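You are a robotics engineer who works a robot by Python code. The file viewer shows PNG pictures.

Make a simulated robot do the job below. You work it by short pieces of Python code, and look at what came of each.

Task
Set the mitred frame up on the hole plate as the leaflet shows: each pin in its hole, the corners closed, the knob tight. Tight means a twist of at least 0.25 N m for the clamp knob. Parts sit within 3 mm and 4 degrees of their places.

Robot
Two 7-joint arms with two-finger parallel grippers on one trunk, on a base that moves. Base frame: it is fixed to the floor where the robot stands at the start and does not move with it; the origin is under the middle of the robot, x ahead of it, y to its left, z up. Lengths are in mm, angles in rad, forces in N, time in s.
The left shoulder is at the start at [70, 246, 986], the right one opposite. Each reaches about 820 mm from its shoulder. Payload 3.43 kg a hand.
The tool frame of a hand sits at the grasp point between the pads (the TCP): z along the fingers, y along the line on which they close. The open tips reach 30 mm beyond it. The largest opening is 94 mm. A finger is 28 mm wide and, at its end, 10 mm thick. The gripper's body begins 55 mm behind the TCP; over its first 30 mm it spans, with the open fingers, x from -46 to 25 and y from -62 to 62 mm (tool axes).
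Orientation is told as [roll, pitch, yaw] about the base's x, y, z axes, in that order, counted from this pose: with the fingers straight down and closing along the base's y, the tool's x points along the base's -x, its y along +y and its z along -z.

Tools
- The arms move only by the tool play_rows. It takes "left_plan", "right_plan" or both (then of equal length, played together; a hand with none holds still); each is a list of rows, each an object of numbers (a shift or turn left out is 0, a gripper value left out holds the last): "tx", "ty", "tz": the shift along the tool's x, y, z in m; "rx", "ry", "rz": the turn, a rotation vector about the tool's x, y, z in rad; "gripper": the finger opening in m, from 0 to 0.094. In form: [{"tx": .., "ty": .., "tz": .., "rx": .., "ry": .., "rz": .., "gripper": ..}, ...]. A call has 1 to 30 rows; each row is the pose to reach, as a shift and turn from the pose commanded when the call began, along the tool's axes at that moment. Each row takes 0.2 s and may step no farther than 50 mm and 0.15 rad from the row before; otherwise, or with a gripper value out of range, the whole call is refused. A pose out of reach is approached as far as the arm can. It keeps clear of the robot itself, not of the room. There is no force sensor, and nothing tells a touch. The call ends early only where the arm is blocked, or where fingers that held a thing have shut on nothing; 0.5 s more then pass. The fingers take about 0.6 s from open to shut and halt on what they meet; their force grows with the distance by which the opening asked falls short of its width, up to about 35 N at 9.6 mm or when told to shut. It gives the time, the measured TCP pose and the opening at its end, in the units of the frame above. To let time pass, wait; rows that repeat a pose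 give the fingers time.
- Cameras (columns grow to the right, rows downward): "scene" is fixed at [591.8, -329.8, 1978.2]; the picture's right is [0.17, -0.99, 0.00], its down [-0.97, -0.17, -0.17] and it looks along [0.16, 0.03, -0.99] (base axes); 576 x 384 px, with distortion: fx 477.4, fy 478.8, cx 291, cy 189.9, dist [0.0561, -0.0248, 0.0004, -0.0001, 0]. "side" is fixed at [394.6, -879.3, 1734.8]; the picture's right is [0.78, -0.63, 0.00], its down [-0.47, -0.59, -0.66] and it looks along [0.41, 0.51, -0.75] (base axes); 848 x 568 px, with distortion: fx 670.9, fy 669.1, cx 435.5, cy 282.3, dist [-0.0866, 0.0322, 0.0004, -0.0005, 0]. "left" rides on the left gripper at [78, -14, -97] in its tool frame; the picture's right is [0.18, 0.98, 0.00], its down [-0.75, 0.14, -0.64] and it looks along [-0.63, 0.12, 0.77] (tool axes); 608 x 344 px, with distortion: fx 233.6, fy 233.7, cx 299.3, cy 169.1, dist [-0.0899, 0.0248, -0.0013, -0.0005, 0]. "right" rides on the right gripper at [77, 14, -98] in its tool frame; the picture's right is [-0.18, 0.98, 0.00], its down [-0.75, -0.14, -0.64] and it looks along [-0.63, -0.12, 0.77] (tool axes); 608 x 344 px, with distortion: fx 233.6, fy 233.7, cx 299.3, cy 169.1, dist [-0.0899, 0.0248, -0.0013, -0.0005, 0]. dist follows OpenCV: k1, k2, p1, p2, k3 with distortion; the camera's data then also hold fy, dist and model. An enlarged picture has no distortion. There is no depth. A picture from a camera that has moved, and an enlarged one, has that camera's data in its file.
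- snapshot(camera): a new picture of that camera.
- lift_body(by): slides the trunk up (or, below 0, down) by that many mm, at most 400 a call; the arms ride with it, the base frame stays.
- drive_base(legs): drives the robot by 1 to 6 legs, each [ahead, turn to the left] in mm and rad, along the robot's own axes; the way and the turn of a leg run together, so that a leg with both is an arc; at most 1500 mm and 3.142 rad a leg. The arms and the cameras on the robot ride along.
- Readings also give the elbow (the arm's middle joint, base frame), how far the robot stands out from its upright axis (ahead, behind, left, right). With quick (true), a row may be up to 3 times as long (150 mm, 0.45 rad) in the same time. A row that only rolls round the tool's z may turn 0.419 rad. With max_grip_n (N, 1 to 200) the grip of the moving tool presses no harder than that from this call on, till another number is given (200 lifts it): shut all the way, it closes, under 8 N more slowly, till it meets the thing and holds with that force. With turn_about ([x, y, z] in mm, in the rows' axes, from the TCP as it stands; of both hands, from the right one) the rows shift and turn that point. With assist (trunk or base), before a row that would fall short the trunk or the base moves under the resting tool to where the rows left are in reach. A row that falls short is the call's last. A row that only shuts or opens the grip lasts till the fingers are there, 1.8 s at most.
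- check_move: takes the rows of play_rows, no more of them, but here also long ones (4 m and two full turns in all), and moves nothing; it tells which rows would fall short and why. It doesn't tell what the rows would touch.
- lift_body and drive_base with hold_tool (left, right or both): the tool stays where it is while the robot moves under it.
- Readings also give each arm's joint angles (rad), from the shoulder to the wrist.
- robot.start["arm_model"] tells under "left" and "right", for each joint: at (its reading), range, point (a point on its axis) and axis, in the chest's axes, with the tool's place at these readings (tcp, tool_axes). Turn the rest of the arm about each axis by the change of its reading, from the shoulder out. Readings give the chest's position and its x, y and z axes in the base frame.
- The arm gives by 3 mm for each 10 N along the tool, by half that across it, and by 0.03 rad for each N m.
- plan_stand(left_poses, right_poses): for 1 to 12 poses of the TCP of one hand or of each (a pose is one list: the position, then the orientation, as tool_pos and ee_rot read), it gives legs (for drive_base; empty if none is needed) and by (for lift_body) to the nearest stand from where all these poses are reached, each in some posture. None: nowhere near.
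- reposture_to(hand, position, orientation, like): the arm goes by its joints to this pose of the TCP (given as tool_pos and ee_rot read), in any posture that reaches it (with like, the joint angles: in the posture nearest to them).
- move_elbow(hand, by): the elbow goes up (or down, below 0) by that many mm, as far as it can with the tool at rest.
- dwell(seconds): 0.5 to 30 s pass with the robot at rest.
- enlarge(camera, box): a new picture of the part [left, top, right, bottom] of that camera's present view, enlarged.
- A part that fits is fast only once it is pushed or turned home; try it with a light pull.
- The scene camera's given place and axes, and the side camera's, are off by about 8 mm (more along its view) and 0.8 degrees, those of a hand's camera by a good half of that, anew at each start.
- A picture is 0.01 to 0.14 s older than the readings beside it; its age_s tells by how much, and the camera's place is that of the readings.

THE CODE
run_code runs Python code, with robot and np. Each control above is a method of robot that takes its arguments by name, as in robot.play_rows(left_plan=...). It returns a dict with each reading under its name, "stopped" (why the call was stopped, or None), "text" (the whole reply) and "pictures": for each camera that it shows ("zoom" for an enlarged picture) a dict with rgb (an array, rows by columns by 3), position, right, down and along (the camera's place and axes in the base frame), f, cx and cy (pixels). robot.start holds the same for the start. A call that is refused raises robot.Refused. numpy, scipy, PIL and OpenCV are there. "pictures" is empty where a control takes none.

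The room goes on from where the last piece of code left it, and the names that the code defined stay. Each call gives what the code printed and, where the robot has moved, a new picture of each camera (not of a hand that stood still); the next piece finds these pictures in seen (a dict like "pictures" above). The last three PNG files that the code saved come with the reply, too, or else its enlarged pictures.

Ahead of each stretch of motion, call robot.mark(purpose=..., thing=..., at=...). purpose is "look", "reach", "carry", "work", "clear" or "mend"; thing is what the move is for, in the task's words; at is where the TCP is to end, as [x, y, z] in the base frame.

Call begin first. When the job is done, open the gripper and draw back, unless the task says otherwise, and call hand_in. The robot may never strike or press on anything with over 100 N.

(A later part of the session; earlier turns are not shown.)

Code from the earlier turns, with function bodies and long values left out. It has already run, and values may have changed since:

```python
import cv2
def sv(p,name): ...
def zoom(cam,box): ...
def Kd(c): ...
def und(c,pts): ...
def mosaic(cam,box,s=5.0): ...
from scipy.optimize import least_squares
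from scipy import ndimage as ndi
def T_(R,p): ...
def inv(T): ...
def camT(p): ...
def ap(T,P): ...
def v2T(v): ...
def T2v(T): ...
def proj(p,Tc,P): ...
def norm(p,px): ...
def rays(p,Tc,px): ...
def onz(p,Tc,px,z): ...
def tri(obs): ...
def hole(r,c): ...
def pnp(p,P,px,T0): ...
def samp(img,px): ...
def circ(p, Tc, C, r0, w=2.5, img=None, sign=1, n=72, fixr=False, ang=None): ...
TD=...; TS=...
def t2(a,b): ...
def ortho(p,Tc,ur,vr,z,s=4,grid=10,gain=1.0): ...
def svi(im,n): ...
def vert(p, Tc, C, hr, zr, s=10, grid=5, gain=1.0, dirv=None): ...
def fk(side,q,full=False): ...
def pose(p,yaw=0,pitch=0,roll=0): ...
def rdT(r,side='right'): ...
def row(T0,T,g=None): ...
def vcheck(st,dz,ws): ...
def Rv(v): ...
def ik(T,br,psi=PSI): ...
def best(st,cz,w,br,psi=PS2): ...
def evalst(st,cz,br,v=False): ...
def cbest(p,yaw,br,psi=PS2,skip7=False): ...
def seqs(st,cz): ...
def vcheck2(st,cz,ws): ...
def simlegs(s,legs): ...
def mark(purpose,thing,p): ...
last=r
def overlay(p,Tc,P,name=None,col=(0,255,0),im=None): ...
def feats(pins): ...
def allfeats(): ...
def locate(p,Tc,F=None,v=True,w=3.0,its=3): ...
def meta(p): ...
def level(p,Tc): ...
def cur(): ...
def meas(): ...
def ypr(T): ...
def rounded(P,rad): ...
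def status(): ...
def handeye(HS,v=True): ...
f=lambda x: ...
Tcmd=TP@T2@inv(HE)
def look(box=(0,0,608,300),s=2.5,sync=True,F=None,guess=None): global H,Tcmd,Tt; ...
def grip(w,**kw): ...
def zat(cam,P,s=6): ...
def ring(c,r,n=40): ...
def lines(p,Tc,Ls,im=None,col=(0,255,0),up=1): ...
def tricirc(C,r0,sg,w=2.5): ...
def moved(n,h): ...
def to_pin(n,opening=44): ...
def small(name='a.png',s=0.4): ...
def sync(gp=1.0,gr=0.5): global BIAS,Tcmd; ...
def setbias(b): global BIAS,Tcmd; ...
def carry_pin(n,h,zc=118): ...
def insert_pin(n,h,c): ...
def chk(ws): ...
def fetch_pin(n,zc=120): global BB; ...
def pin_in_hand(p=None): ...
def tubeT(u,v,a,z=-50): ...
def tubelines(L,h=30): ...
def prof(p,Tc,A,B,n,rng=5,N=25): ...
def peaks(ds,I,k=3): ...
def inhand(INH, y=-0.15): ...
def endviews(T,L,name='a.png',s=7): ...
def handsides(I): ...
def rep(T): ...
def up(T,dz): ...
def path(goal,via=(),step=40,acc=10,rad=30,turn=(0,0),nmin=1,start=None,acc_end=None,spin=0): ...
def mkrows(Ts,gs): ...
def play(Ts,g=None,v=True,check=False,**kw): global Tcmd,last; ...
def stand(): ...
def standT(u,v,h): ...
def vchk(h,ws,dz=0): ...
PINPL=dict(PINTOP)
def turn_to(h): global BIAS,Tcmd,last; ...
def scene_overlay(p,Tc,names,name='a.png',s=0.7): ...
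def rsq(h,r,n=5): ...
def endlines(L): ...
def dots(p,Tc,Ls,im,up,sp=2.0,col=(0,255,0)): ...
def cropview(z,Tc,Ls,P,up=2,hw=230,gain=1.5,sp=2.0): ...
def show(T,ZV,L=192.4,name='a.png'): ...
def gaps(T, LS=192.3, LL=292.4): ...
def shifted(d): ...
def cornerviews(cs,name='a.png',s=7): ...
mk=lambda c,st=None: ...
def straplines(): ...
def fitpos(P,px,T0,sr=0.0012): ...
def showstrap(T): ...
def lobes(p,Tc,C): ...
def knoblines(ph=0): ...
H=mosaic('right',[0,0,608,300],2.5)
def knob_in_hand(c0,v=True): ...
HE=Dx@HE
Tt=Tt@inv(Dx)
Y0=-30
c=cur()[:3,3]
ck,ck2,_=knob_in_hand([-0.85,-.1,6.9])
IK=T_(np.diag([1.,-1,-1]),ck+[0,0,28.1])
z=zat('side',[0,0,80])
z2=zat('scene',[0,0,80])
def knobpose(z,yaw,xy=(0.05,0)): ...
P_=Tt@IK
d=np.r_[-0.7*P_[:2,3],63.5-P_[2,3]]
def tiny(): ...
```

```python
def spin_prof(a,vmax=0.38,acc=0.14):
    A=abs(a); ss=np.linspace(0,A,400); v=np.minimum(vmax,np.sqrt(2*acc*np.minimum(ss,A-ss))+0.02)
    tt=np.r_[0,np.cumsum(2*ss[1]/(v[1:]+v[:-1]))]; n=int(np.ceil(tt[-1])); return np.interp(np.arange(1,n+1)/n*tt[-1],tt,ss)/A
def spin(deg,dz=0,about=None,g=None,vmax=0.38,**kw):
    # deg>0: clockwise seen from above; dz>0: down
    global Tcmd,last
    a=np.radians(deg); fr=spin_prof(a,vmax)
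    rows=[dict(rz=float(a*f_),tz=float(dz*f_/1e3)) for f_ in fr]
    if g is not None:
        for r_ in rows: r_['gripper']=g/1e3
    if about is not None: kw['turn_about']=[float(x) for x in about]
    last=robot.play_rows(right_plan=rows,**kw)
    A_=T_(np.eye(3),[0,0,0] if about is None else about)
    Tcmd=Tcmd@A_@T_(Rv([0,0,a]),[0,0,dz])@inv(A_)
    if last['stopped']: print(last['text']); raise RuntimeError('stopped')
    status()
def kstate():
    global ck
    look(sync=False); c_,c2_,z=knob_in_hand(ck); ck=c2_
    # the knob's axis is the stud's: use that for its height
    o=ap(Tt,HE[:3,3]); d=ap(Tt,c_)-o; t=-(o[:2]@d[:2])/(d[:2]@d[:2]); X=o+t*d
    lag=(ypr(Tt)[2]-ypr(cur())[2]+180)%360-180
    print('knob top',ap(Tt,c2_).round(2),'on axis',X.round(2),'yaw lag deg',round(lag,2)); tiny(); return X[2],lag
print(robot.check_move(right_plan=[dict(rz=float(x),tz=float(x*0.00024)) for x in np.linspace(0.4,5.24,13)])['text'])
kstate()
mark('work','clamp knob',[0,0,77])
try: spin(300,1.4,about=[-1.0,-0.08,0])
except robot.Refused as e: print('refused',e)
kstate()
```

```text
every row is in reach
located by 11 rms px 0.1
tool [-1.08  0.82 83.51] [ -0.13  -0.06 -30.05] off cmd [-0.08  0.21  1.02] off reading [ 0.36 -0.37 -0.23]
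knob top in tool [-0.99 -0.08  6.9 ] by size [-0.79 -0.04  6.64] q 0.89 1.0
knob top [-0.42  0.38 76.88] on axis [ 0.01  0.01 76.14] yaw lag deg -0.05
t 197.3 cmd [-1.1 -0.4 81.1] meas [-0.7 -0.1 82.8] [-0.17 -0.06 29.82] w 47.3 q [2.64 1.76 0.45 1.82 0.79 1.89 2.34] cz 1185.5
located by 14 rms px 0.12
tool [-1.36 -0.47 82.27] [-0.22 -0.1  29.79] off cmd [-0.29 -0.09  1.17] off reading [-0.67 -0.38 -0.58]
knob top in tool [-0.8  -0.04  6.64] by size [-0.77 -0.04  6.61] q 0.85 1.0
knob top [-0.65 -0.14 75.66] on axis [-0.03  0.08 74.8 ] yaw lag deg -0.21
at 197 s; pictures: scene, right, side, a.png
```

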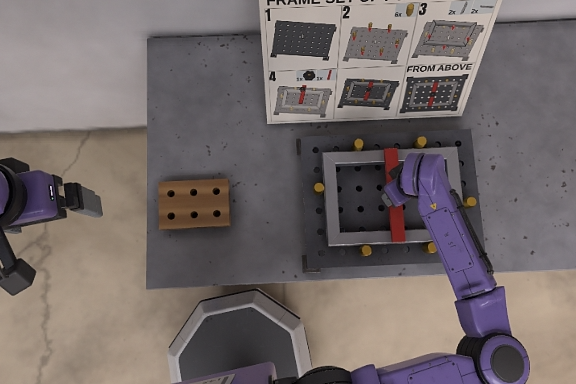

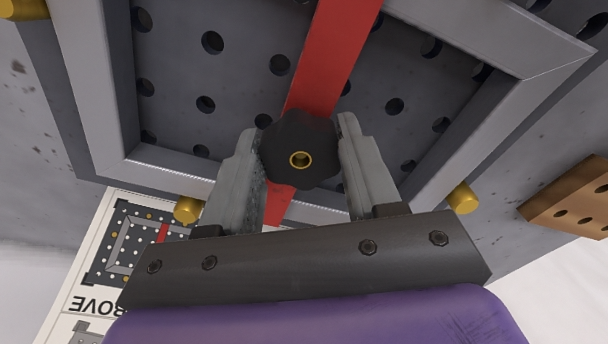

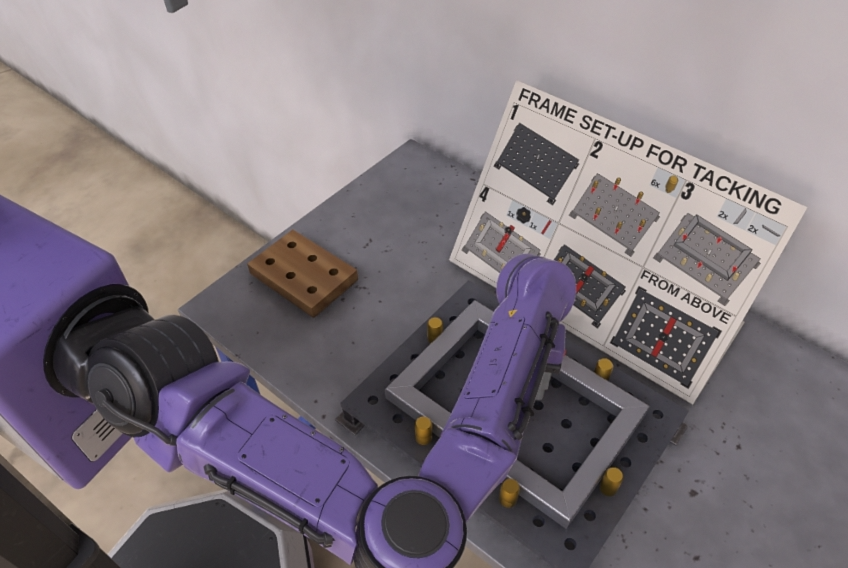

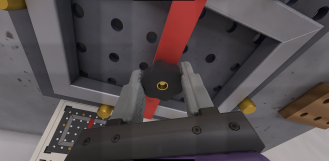

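```python
def windback(deg=300,to=None):
    global Tcmd,last
    grip(62,v=False)
    a=-np.radians(deg); fr=spin_prof(a,0.39,0.16); c=cur()
    d=np.zeros(3) if to is None else c[:3,:3].T@np.array(to,float)
    rows=[dict(rz=float(a*f_),tx=float(d[0]*f_/1e3),ty=float(d[1]*f_/1e3),tz=float(d[2]*f_/1e3)) for f_ in fr]
    last=robot.play_rows(right_plan=rows); Tcmd=Tcmd@T_(Rv([0,0,a]),d)
    if last['stopped']: print(last['text']); raise RuntimeError('stopped')
    status()
def kphase():
    z=zoom('right',[235,100,365,200]); g=z['rgb'].astype(np.float32).mean(2)
    a=np.radians(np.r_[np.arange(-50,50,2.),np.arange(130,230,2.)]); rr=np.linspace(19.5,26.5,71)
    Iv=samp(g,proj(z,HE,ck+np.stack([np.cos(a),np.sin(a),0*a],1)[:,None]*rr[None,:,None])); r=rr[abs(ndi.gaussian_filter1d(Iv,2,axis=1,order=1)).argmax(1)]
    ss=[least_squares(lambda x:23.1+1.9*np.cos(6*(a-x[0]))+x[1]*np.cos(a)-r,[p0,0],loss='cauchy',f_scale=.2) for p0 in np.radians([-20,0,20])]
    s=min(ss,key=lambda s:s.cost); ph=(np.degrees(s.x[0])+30)%60-30; print('lobe phase in hand',round(ph,2),'fit',round((abs(s.fun)<.4).mean(),2)); return ph
kphase()
windback(300,[-Tt[0,3],-Tt[1,3],0.6]); ck=np.array([0,0,6.3]); kstate(); kphase()
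assert np.hypot(*Tt[:2,3])<1.2
grip(0); spin(300,1.25); kstate(); kphase()
```

```text
lobe phase in hand 0.67 fit 0.59
t 201.7 cmd [ 0.3  0.1 81.7] meas [ 1.2  0.5 81.8] [ -0.    -0.06 -29.82] w 62.1 q [ 2.23  1.67  0.78  1.82  0.94  1.76 -2.83] cz 1185.5
located by 11 rms px 0.11
tool [ 0.76  0.39 81.71] [ -0.01  -0.09 -29.75] off cmd [0.47 0.31 0.01] off reading [-0.42 -0.13 -0.14]
knob top in tool [ 0.83 -0.6   6.3 ] by size [ 0.97 -0.57  6.11] q 0.83 1.0
knob top [-0.36  0.37 75.6 ] on axis [ 0.03  0.04 74.92] yaw lag deg 0.25
lobe phase in hand 0.71 fit 0.57
t 202.6 cmd [ 0.3  0.1 81.7] meas [ 0.  -0.  81.1] [ -0.11  -0.06 -29.82] w 47.2 q [ 2.23  1.67  0.78  1.82  0.94  1.76 -2.83] cz 1185.5
t 206.3 cmd [ 0.3  0.1 80.4] meas [ 1.3 -0.  81.1] [-0.17  0.   30.22] w 47.2 q [2.57 1.73 0.49 1.82 0.84 1.83 2.37] cz 1185.5
located by 13 rms px 0.1
tool [ 0.43  0.46 80.22] [-0.07 -0.1  30.17] off cmd [ 0.14  0.37 -0.23] off reading [-0.84  0.46 -0.92]
knob top in tool [ 0.97 -0.06  6.11] by size [ 1.21 -0.02  5.79] q 0.79 1.0
knob top [-0.59 -0.16 74.43] on axis [-0.02  0.05 73.61] yaw lag deg 0.17
lobe phase in hand 1.0 fit 0.53
at 206 s; pictures: scene, side, a.png
```

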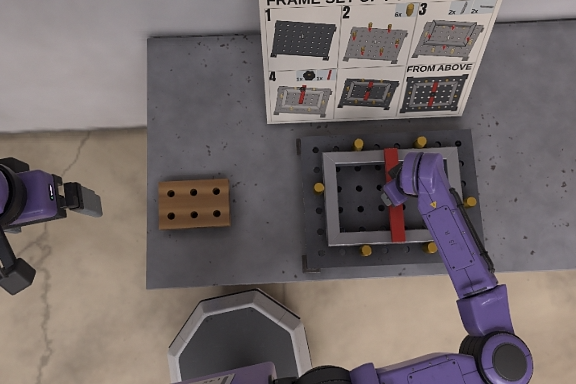

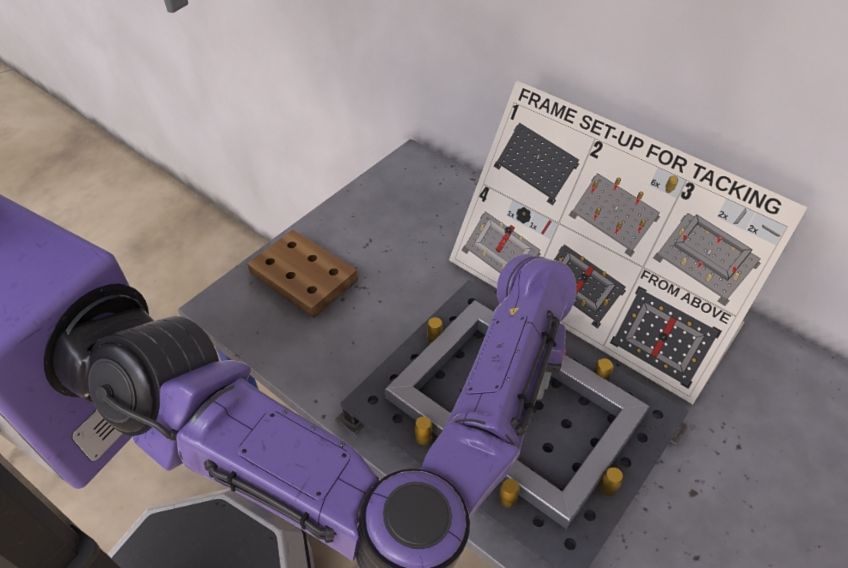

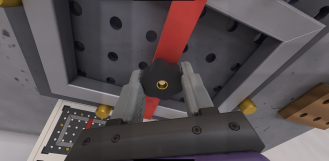

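```python
for i in range(2):
    windback(300,[-0.6*Tt[0,3],-0.6*Tt[1,3],0]); grip(0,v=False); spin(300,1.25); zt,lag=kstate(); ph=kphase()
    if abs(lag)>0.7 or zt<71.5: break
```

```text
t 210.5 cmd [ 0.  -0.2 80.4] meas [-1.   1.3 81.3] [  0.11   0.06 -29.71] w 62.5 q [ 2.22  1.67  0.79  1.82  0.94  1.75 -2.83] cz 1185.5
t 215.1 cmd [ 0.  -0.2 79.2] meas [ 1.1 -0.9 81. ] [ 0.    0.06 29.77] w 47.5 q [2.6  1.74 0.46 1.82 0.83 1.85 2.37] cz 1185.4
located by 13 rms px 0.11
tool [ 0.08  0.18 79.22] [ 0.04  0.08 29.85] off cmd [0.05 0.37 0.02] off reading [-1.    1.07 -1.82]
knob top in tool [0.87 0.03 5.79] by size [0.79 0.02 5.91] q 0.74 1.0
knob top [-0.62 -0.19 73.31] on axis [-0.01  0.03 72.45] yaw lag deg -0.15
lobe phase in hand 0.57 fit 0.53
t 219.4 cmd [-0.  -0.3 79.2] meas [ 1.3 -0.9 81.1] [  0.06   0.17 -29.71] w 62.6 q [ 2.23  1.67  0.78  1.82  0.94  1.75 -2.83] cz 1185.4
t 224.4 cmd [-0.  -0.3 77.9] meas [ 0.9 -0.3 79. ] [ 0.    0.06 29.94] w 47.4 q [2.57 1.73 0.48 1.82 0.84 1.83 2.37] cz 1185.7
located by 12 rms px 0.09
tool [ 0.03  0.17 78.02] [ 0.03  0.06 29.96] off cmd [0.05 0.47 0.07] off reading [-0.86  0.5  -1.03]
knob top in tool [0.79 0.03 5.91] by size [0.75 0.02 5.97] q 0.76 1.0
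knob top [-0.63 -0.19 72.05] on axis [-0.01  0.04 71.17] yaw lag deg -0.04
lobe phase in hand 1.07 fit 0.56
at 224 s; pictures: scene, side, a.png
```

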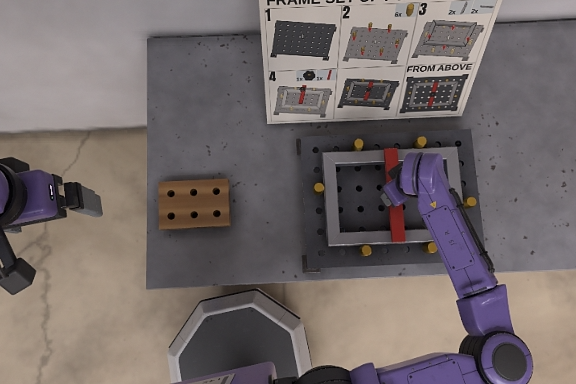

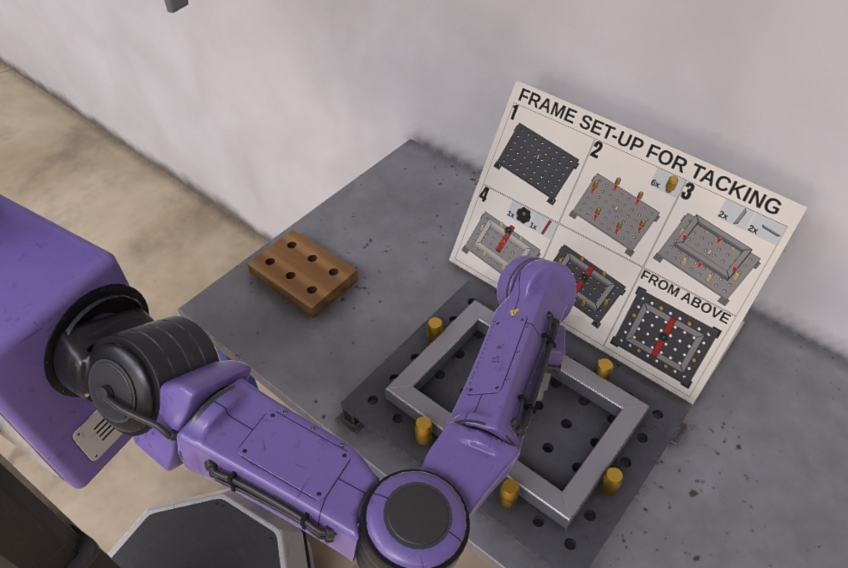

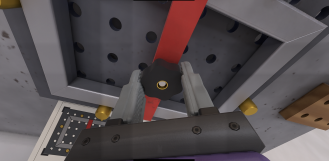

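```python
windback(300); grip(0,v=False); spin(215,0.9); zt,lag=kstate(); ph=kphase(); tot=215
while abs(lag)<0.55 and abs(ph-0.8)<1.5 and tot<325:
    spin(28,0.117,vmax=0.15); tot+=28; zt,lag=kstate(); ph=kphase()
print(tot)
z=zoom('right',[215,100,385,196]); z['rgb']=(z['rgb']*1.6).clip(0,255).astype(np.uint8); svi(z['rgb'],'a.png')
```

```text
t 229.0 cmd [-0.  -0.3 77.9] meas [ 1.1  0.7 79.2] [  0.11   0.11 -29.88] w 62.5 q [ 2.22  1.67  0.78  1.82  0.94  1.74 -2.82] cz 1185.7
t 232.8 cmd [-0.  -0.3 77. ] meas [ 1.2 -0.3 76.7] [ -0.06   0.17 114.74] w 47.7 q [2.43 1.7  0.6  1.82 0.89 1.78 0.92] cz 1185.7
located by 5 rms px 0.02
tool [-0.01 -0.33 77.16] [  0.01   0.05 114.86] off cmd [ 0.01 -0.03  0.11] off reading [-1.22 -0.03  0.42]
knob top in tool [0.45 0.02 5.97] by size [ 0.32 -0.    6.13] q 0.85 1.0
knob top [ 0.13 -0.63 71.03] on axis [-0.04 -0.01 70.18] yaw lag deg -0.14
lobe phase in hand 1.34 fit 0.75
t 234.0 cmd [-0.  -0.3 76.9] meas [ 1.1 -0.3 76.6] [ 0.06  0.06 87.  ] w 47.7 q [2.46 1.7  0.56 1.82 0.88 1.79 1.4 ] cz 1185.7
located by 5 rms px 0.06
tool [-0.17 -0.41 77.1 ] [ 0.01 -0.05 87.04] off cmd [-0.16 -0.11  0.17] off reading [-1.28 -0.13  0.46]
knob top in tool [ 0.33 -0.    6.13] by size [ 0.33 -0.    6.13] q 0.85 1.0
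knob top [-0.19 -0.73 70.97] on axis [-0.02  0.   69.98] yaw lag deg 0.04
lobe phase in hand 1.47 fit 0.72
t 235.2 cmd [-0.  -0.3 76.8] meas [ 1.  -0.2 76.5] [-0.06  0.23 60.25] w 47.3 q [2.5  1.71 0.53 1.82 0.87 1.8  1.86] cz 1185.7
located by 6 rms px 0.04
tool [-0.23 -0.01 76.94] [-0.04  0.08 60.25] off cmd [-0.21  0.29  0.13] off reading [-1.26  0.14  0.4 ]
knob top in tool [ 0.46 -0.03  6.13] by size [ 0.51 -0.02  6.06] q 0.89 1.0
knob top [-0.47 -0.47 70.88] on axis [-0.04  0.04 70.01] yaw lag deg 1.25
lobe phase in hand 1.9 fit 0.62
271
at 235 s; pictures: scene, right, side, a.png
```

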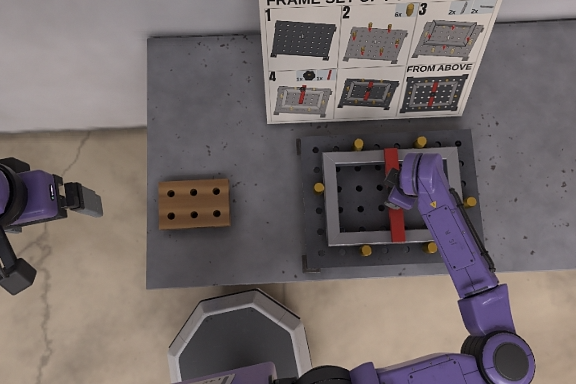

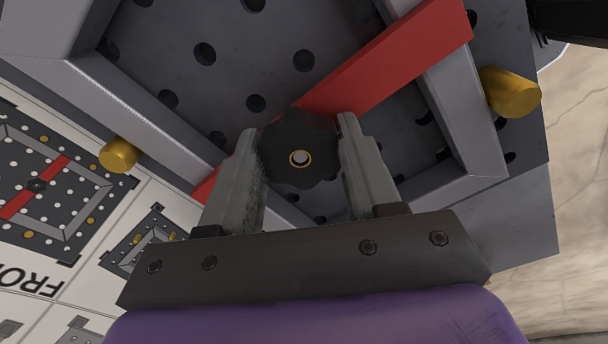

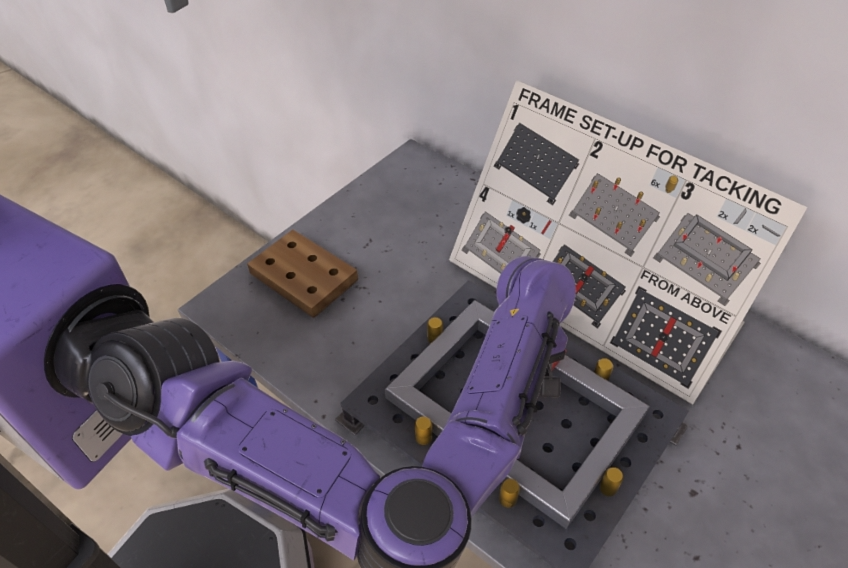

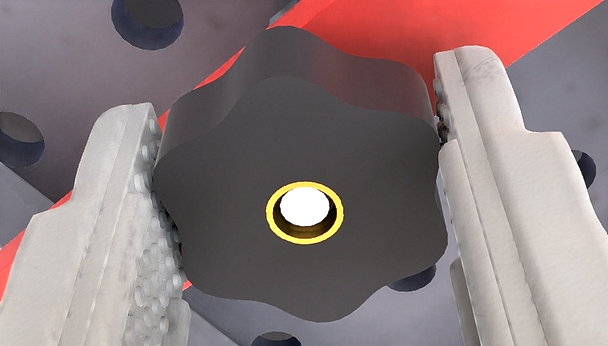

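```python
c=cur()[:3,3]; goal=[-60,290,190]
Ts=path(pose(goal,125),via=[[c[0],c[1],185]],rad=60,step=35,acc=8,turn=(50,0))
assert robot.check_move(right_plan=mkrows(Ts,[None]*40))['text'].startswith('every row')
mark('clear','clamp knob',goal); grip(70); kstate(); kphase(); play(Ts,check=True)
cornerviews([(1,1),(-1,1),(1,-1),(-1,-1)])
D1=mosaic('side',[335,270,700,568],3.5)
im=ortho(D1,TD,(-170,170),(-220,220),42,s=2.6,grid=25,gain=1.3); svi(im,'b.png')
```

```text
t 235.8 cmd [-0.  -0.3 76.8] meas [ 0.7 -0.1 77. ] [ 0.11 -0.23 59.27] w 70.4 q [2.51 1.72 0.53 1.82 0.87 1.81 1.87] cz 1185.7
located by 6 rms px 0.02
tool [-0.49  0.04 77.47] [ 0.22 -0.36 59.28] off cmd [-0.47  0.34  0.65] off reading [-1.23  0.14  0.43]
knob top in tool [ 0.86 -0.22  6.06] by size [ 0.28 -0.33  6.84] q 0.88 1.0
knob top [-0.35 -0.32 70.62] on axis [-0.04  0.04 70.01] yaw lag deg 0.28
lobe phase in hand 1.08 fit 0.61
t 239.3 cmd [-60. 290. 190.] meas [-60.2 290.5 192.1] [  0.06  -0.11 124.82] w 70.4 q [2.32 1.03 0.93 2.23 1.38 1.65 1.67] cz 1185.7
at 239 s; pictures: scene, right, side, a.png, b.png
```

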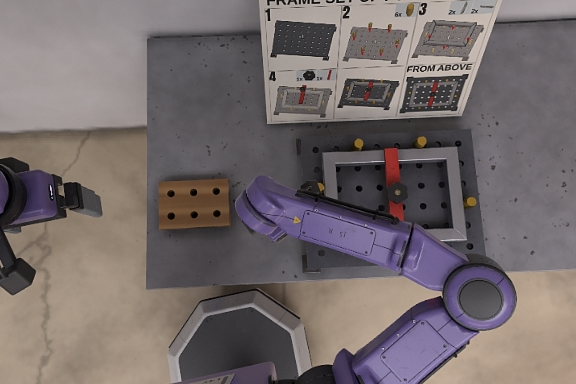

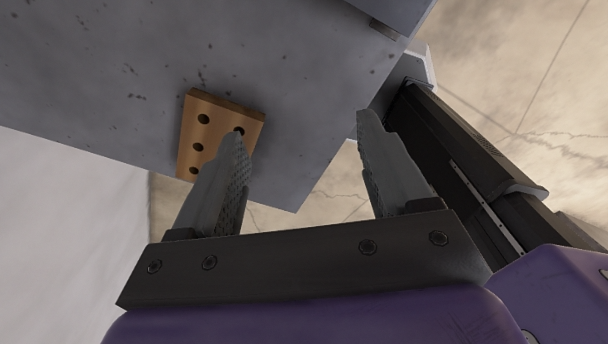

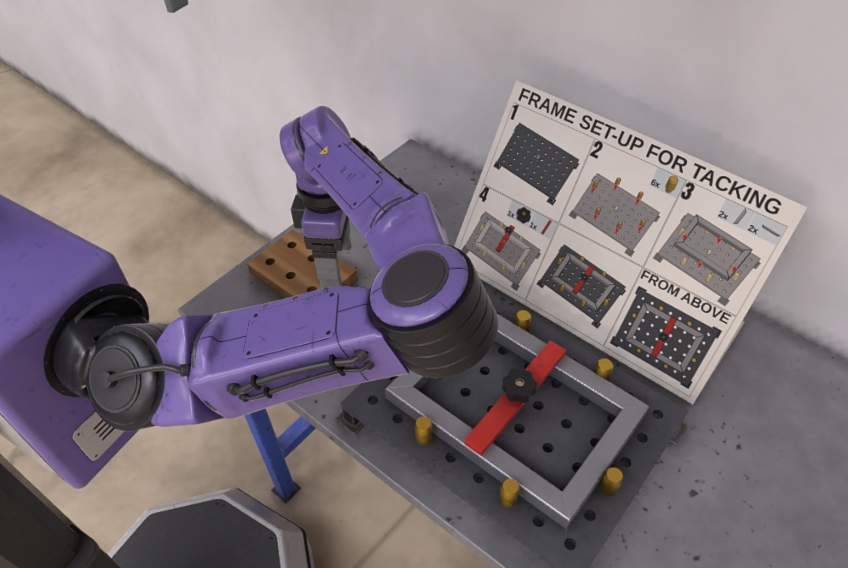

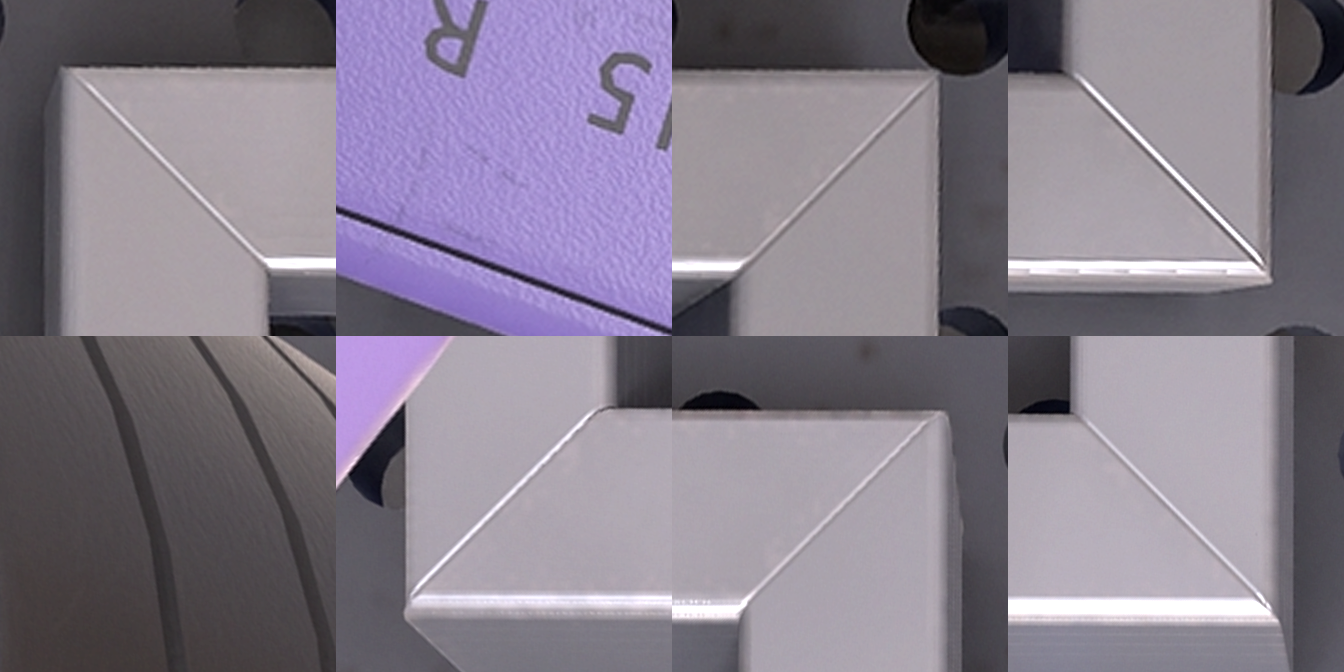

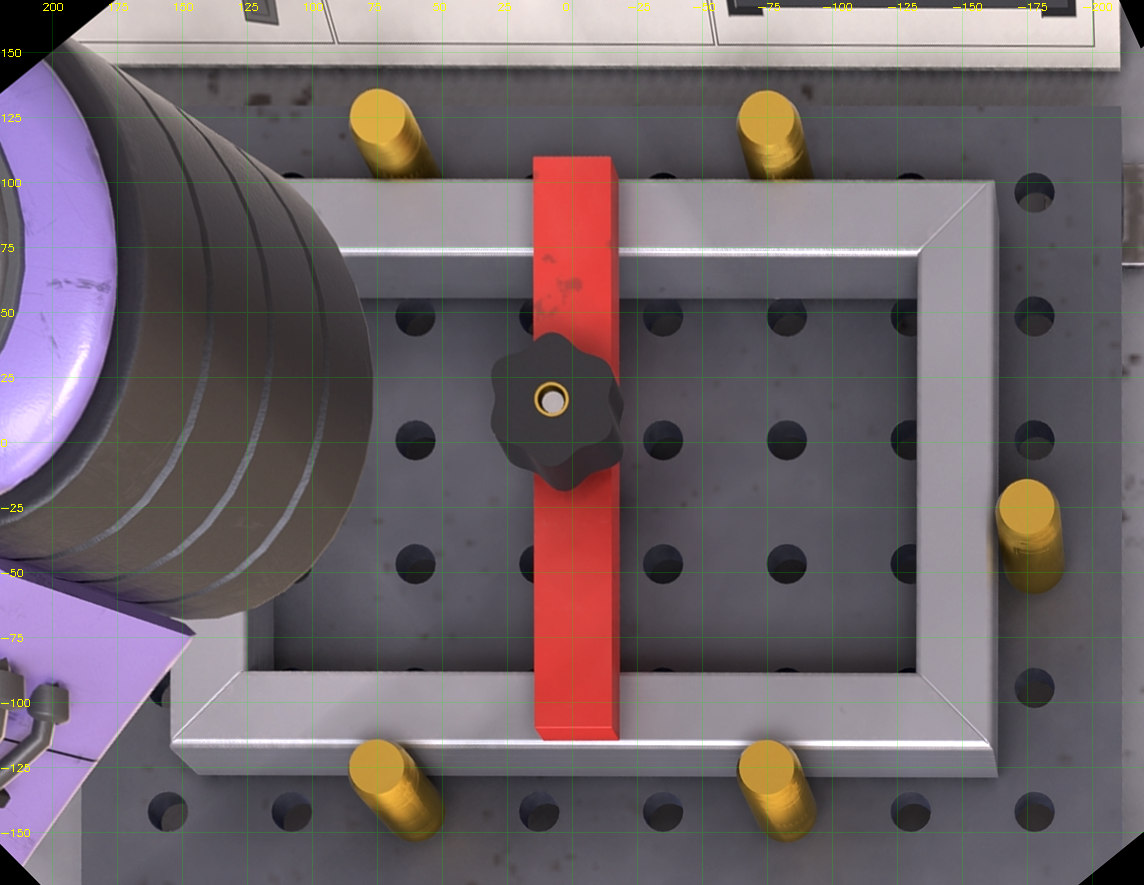

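```python
print('knob',tricirc([0,0,70],6.35,-1,w=1)[0])
z=zat('scene',[25,175,42]); svi(cropview(z,TS,[ring([25,175,42],10.5)],[25,175,30],up=3,hw=200),'a.png')
for n,p in PINPL.items():
    if n!='A0': o=circ(D1,TD,p,10.5,w=1.5,sign=-1); print(n,o[0].round(1),round(o[2],2))
```

```text
knob (array([ 0.021, -0.021, 69.953]), np.float64(0.006632686576331343))
B2 [124.7 -74.7  42.1] 0.75
A2 [ -24.7 -174.8   42.1] 0.93
B1 [-125.   -74.7   42.1] 0.67
A1 [125.3  74.9  42.1] 0.86
B0 [-124.8   75.3   42.1] 0.76
at 239 s; pictures: a.png
```

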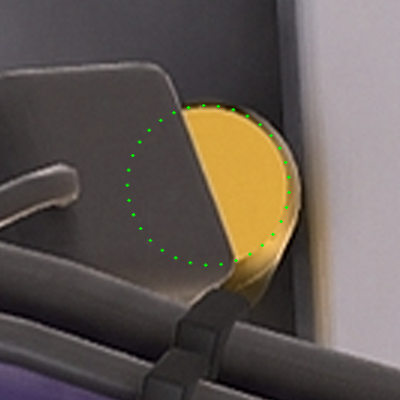

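Request:
hand_in()

```text
Handed in.
```

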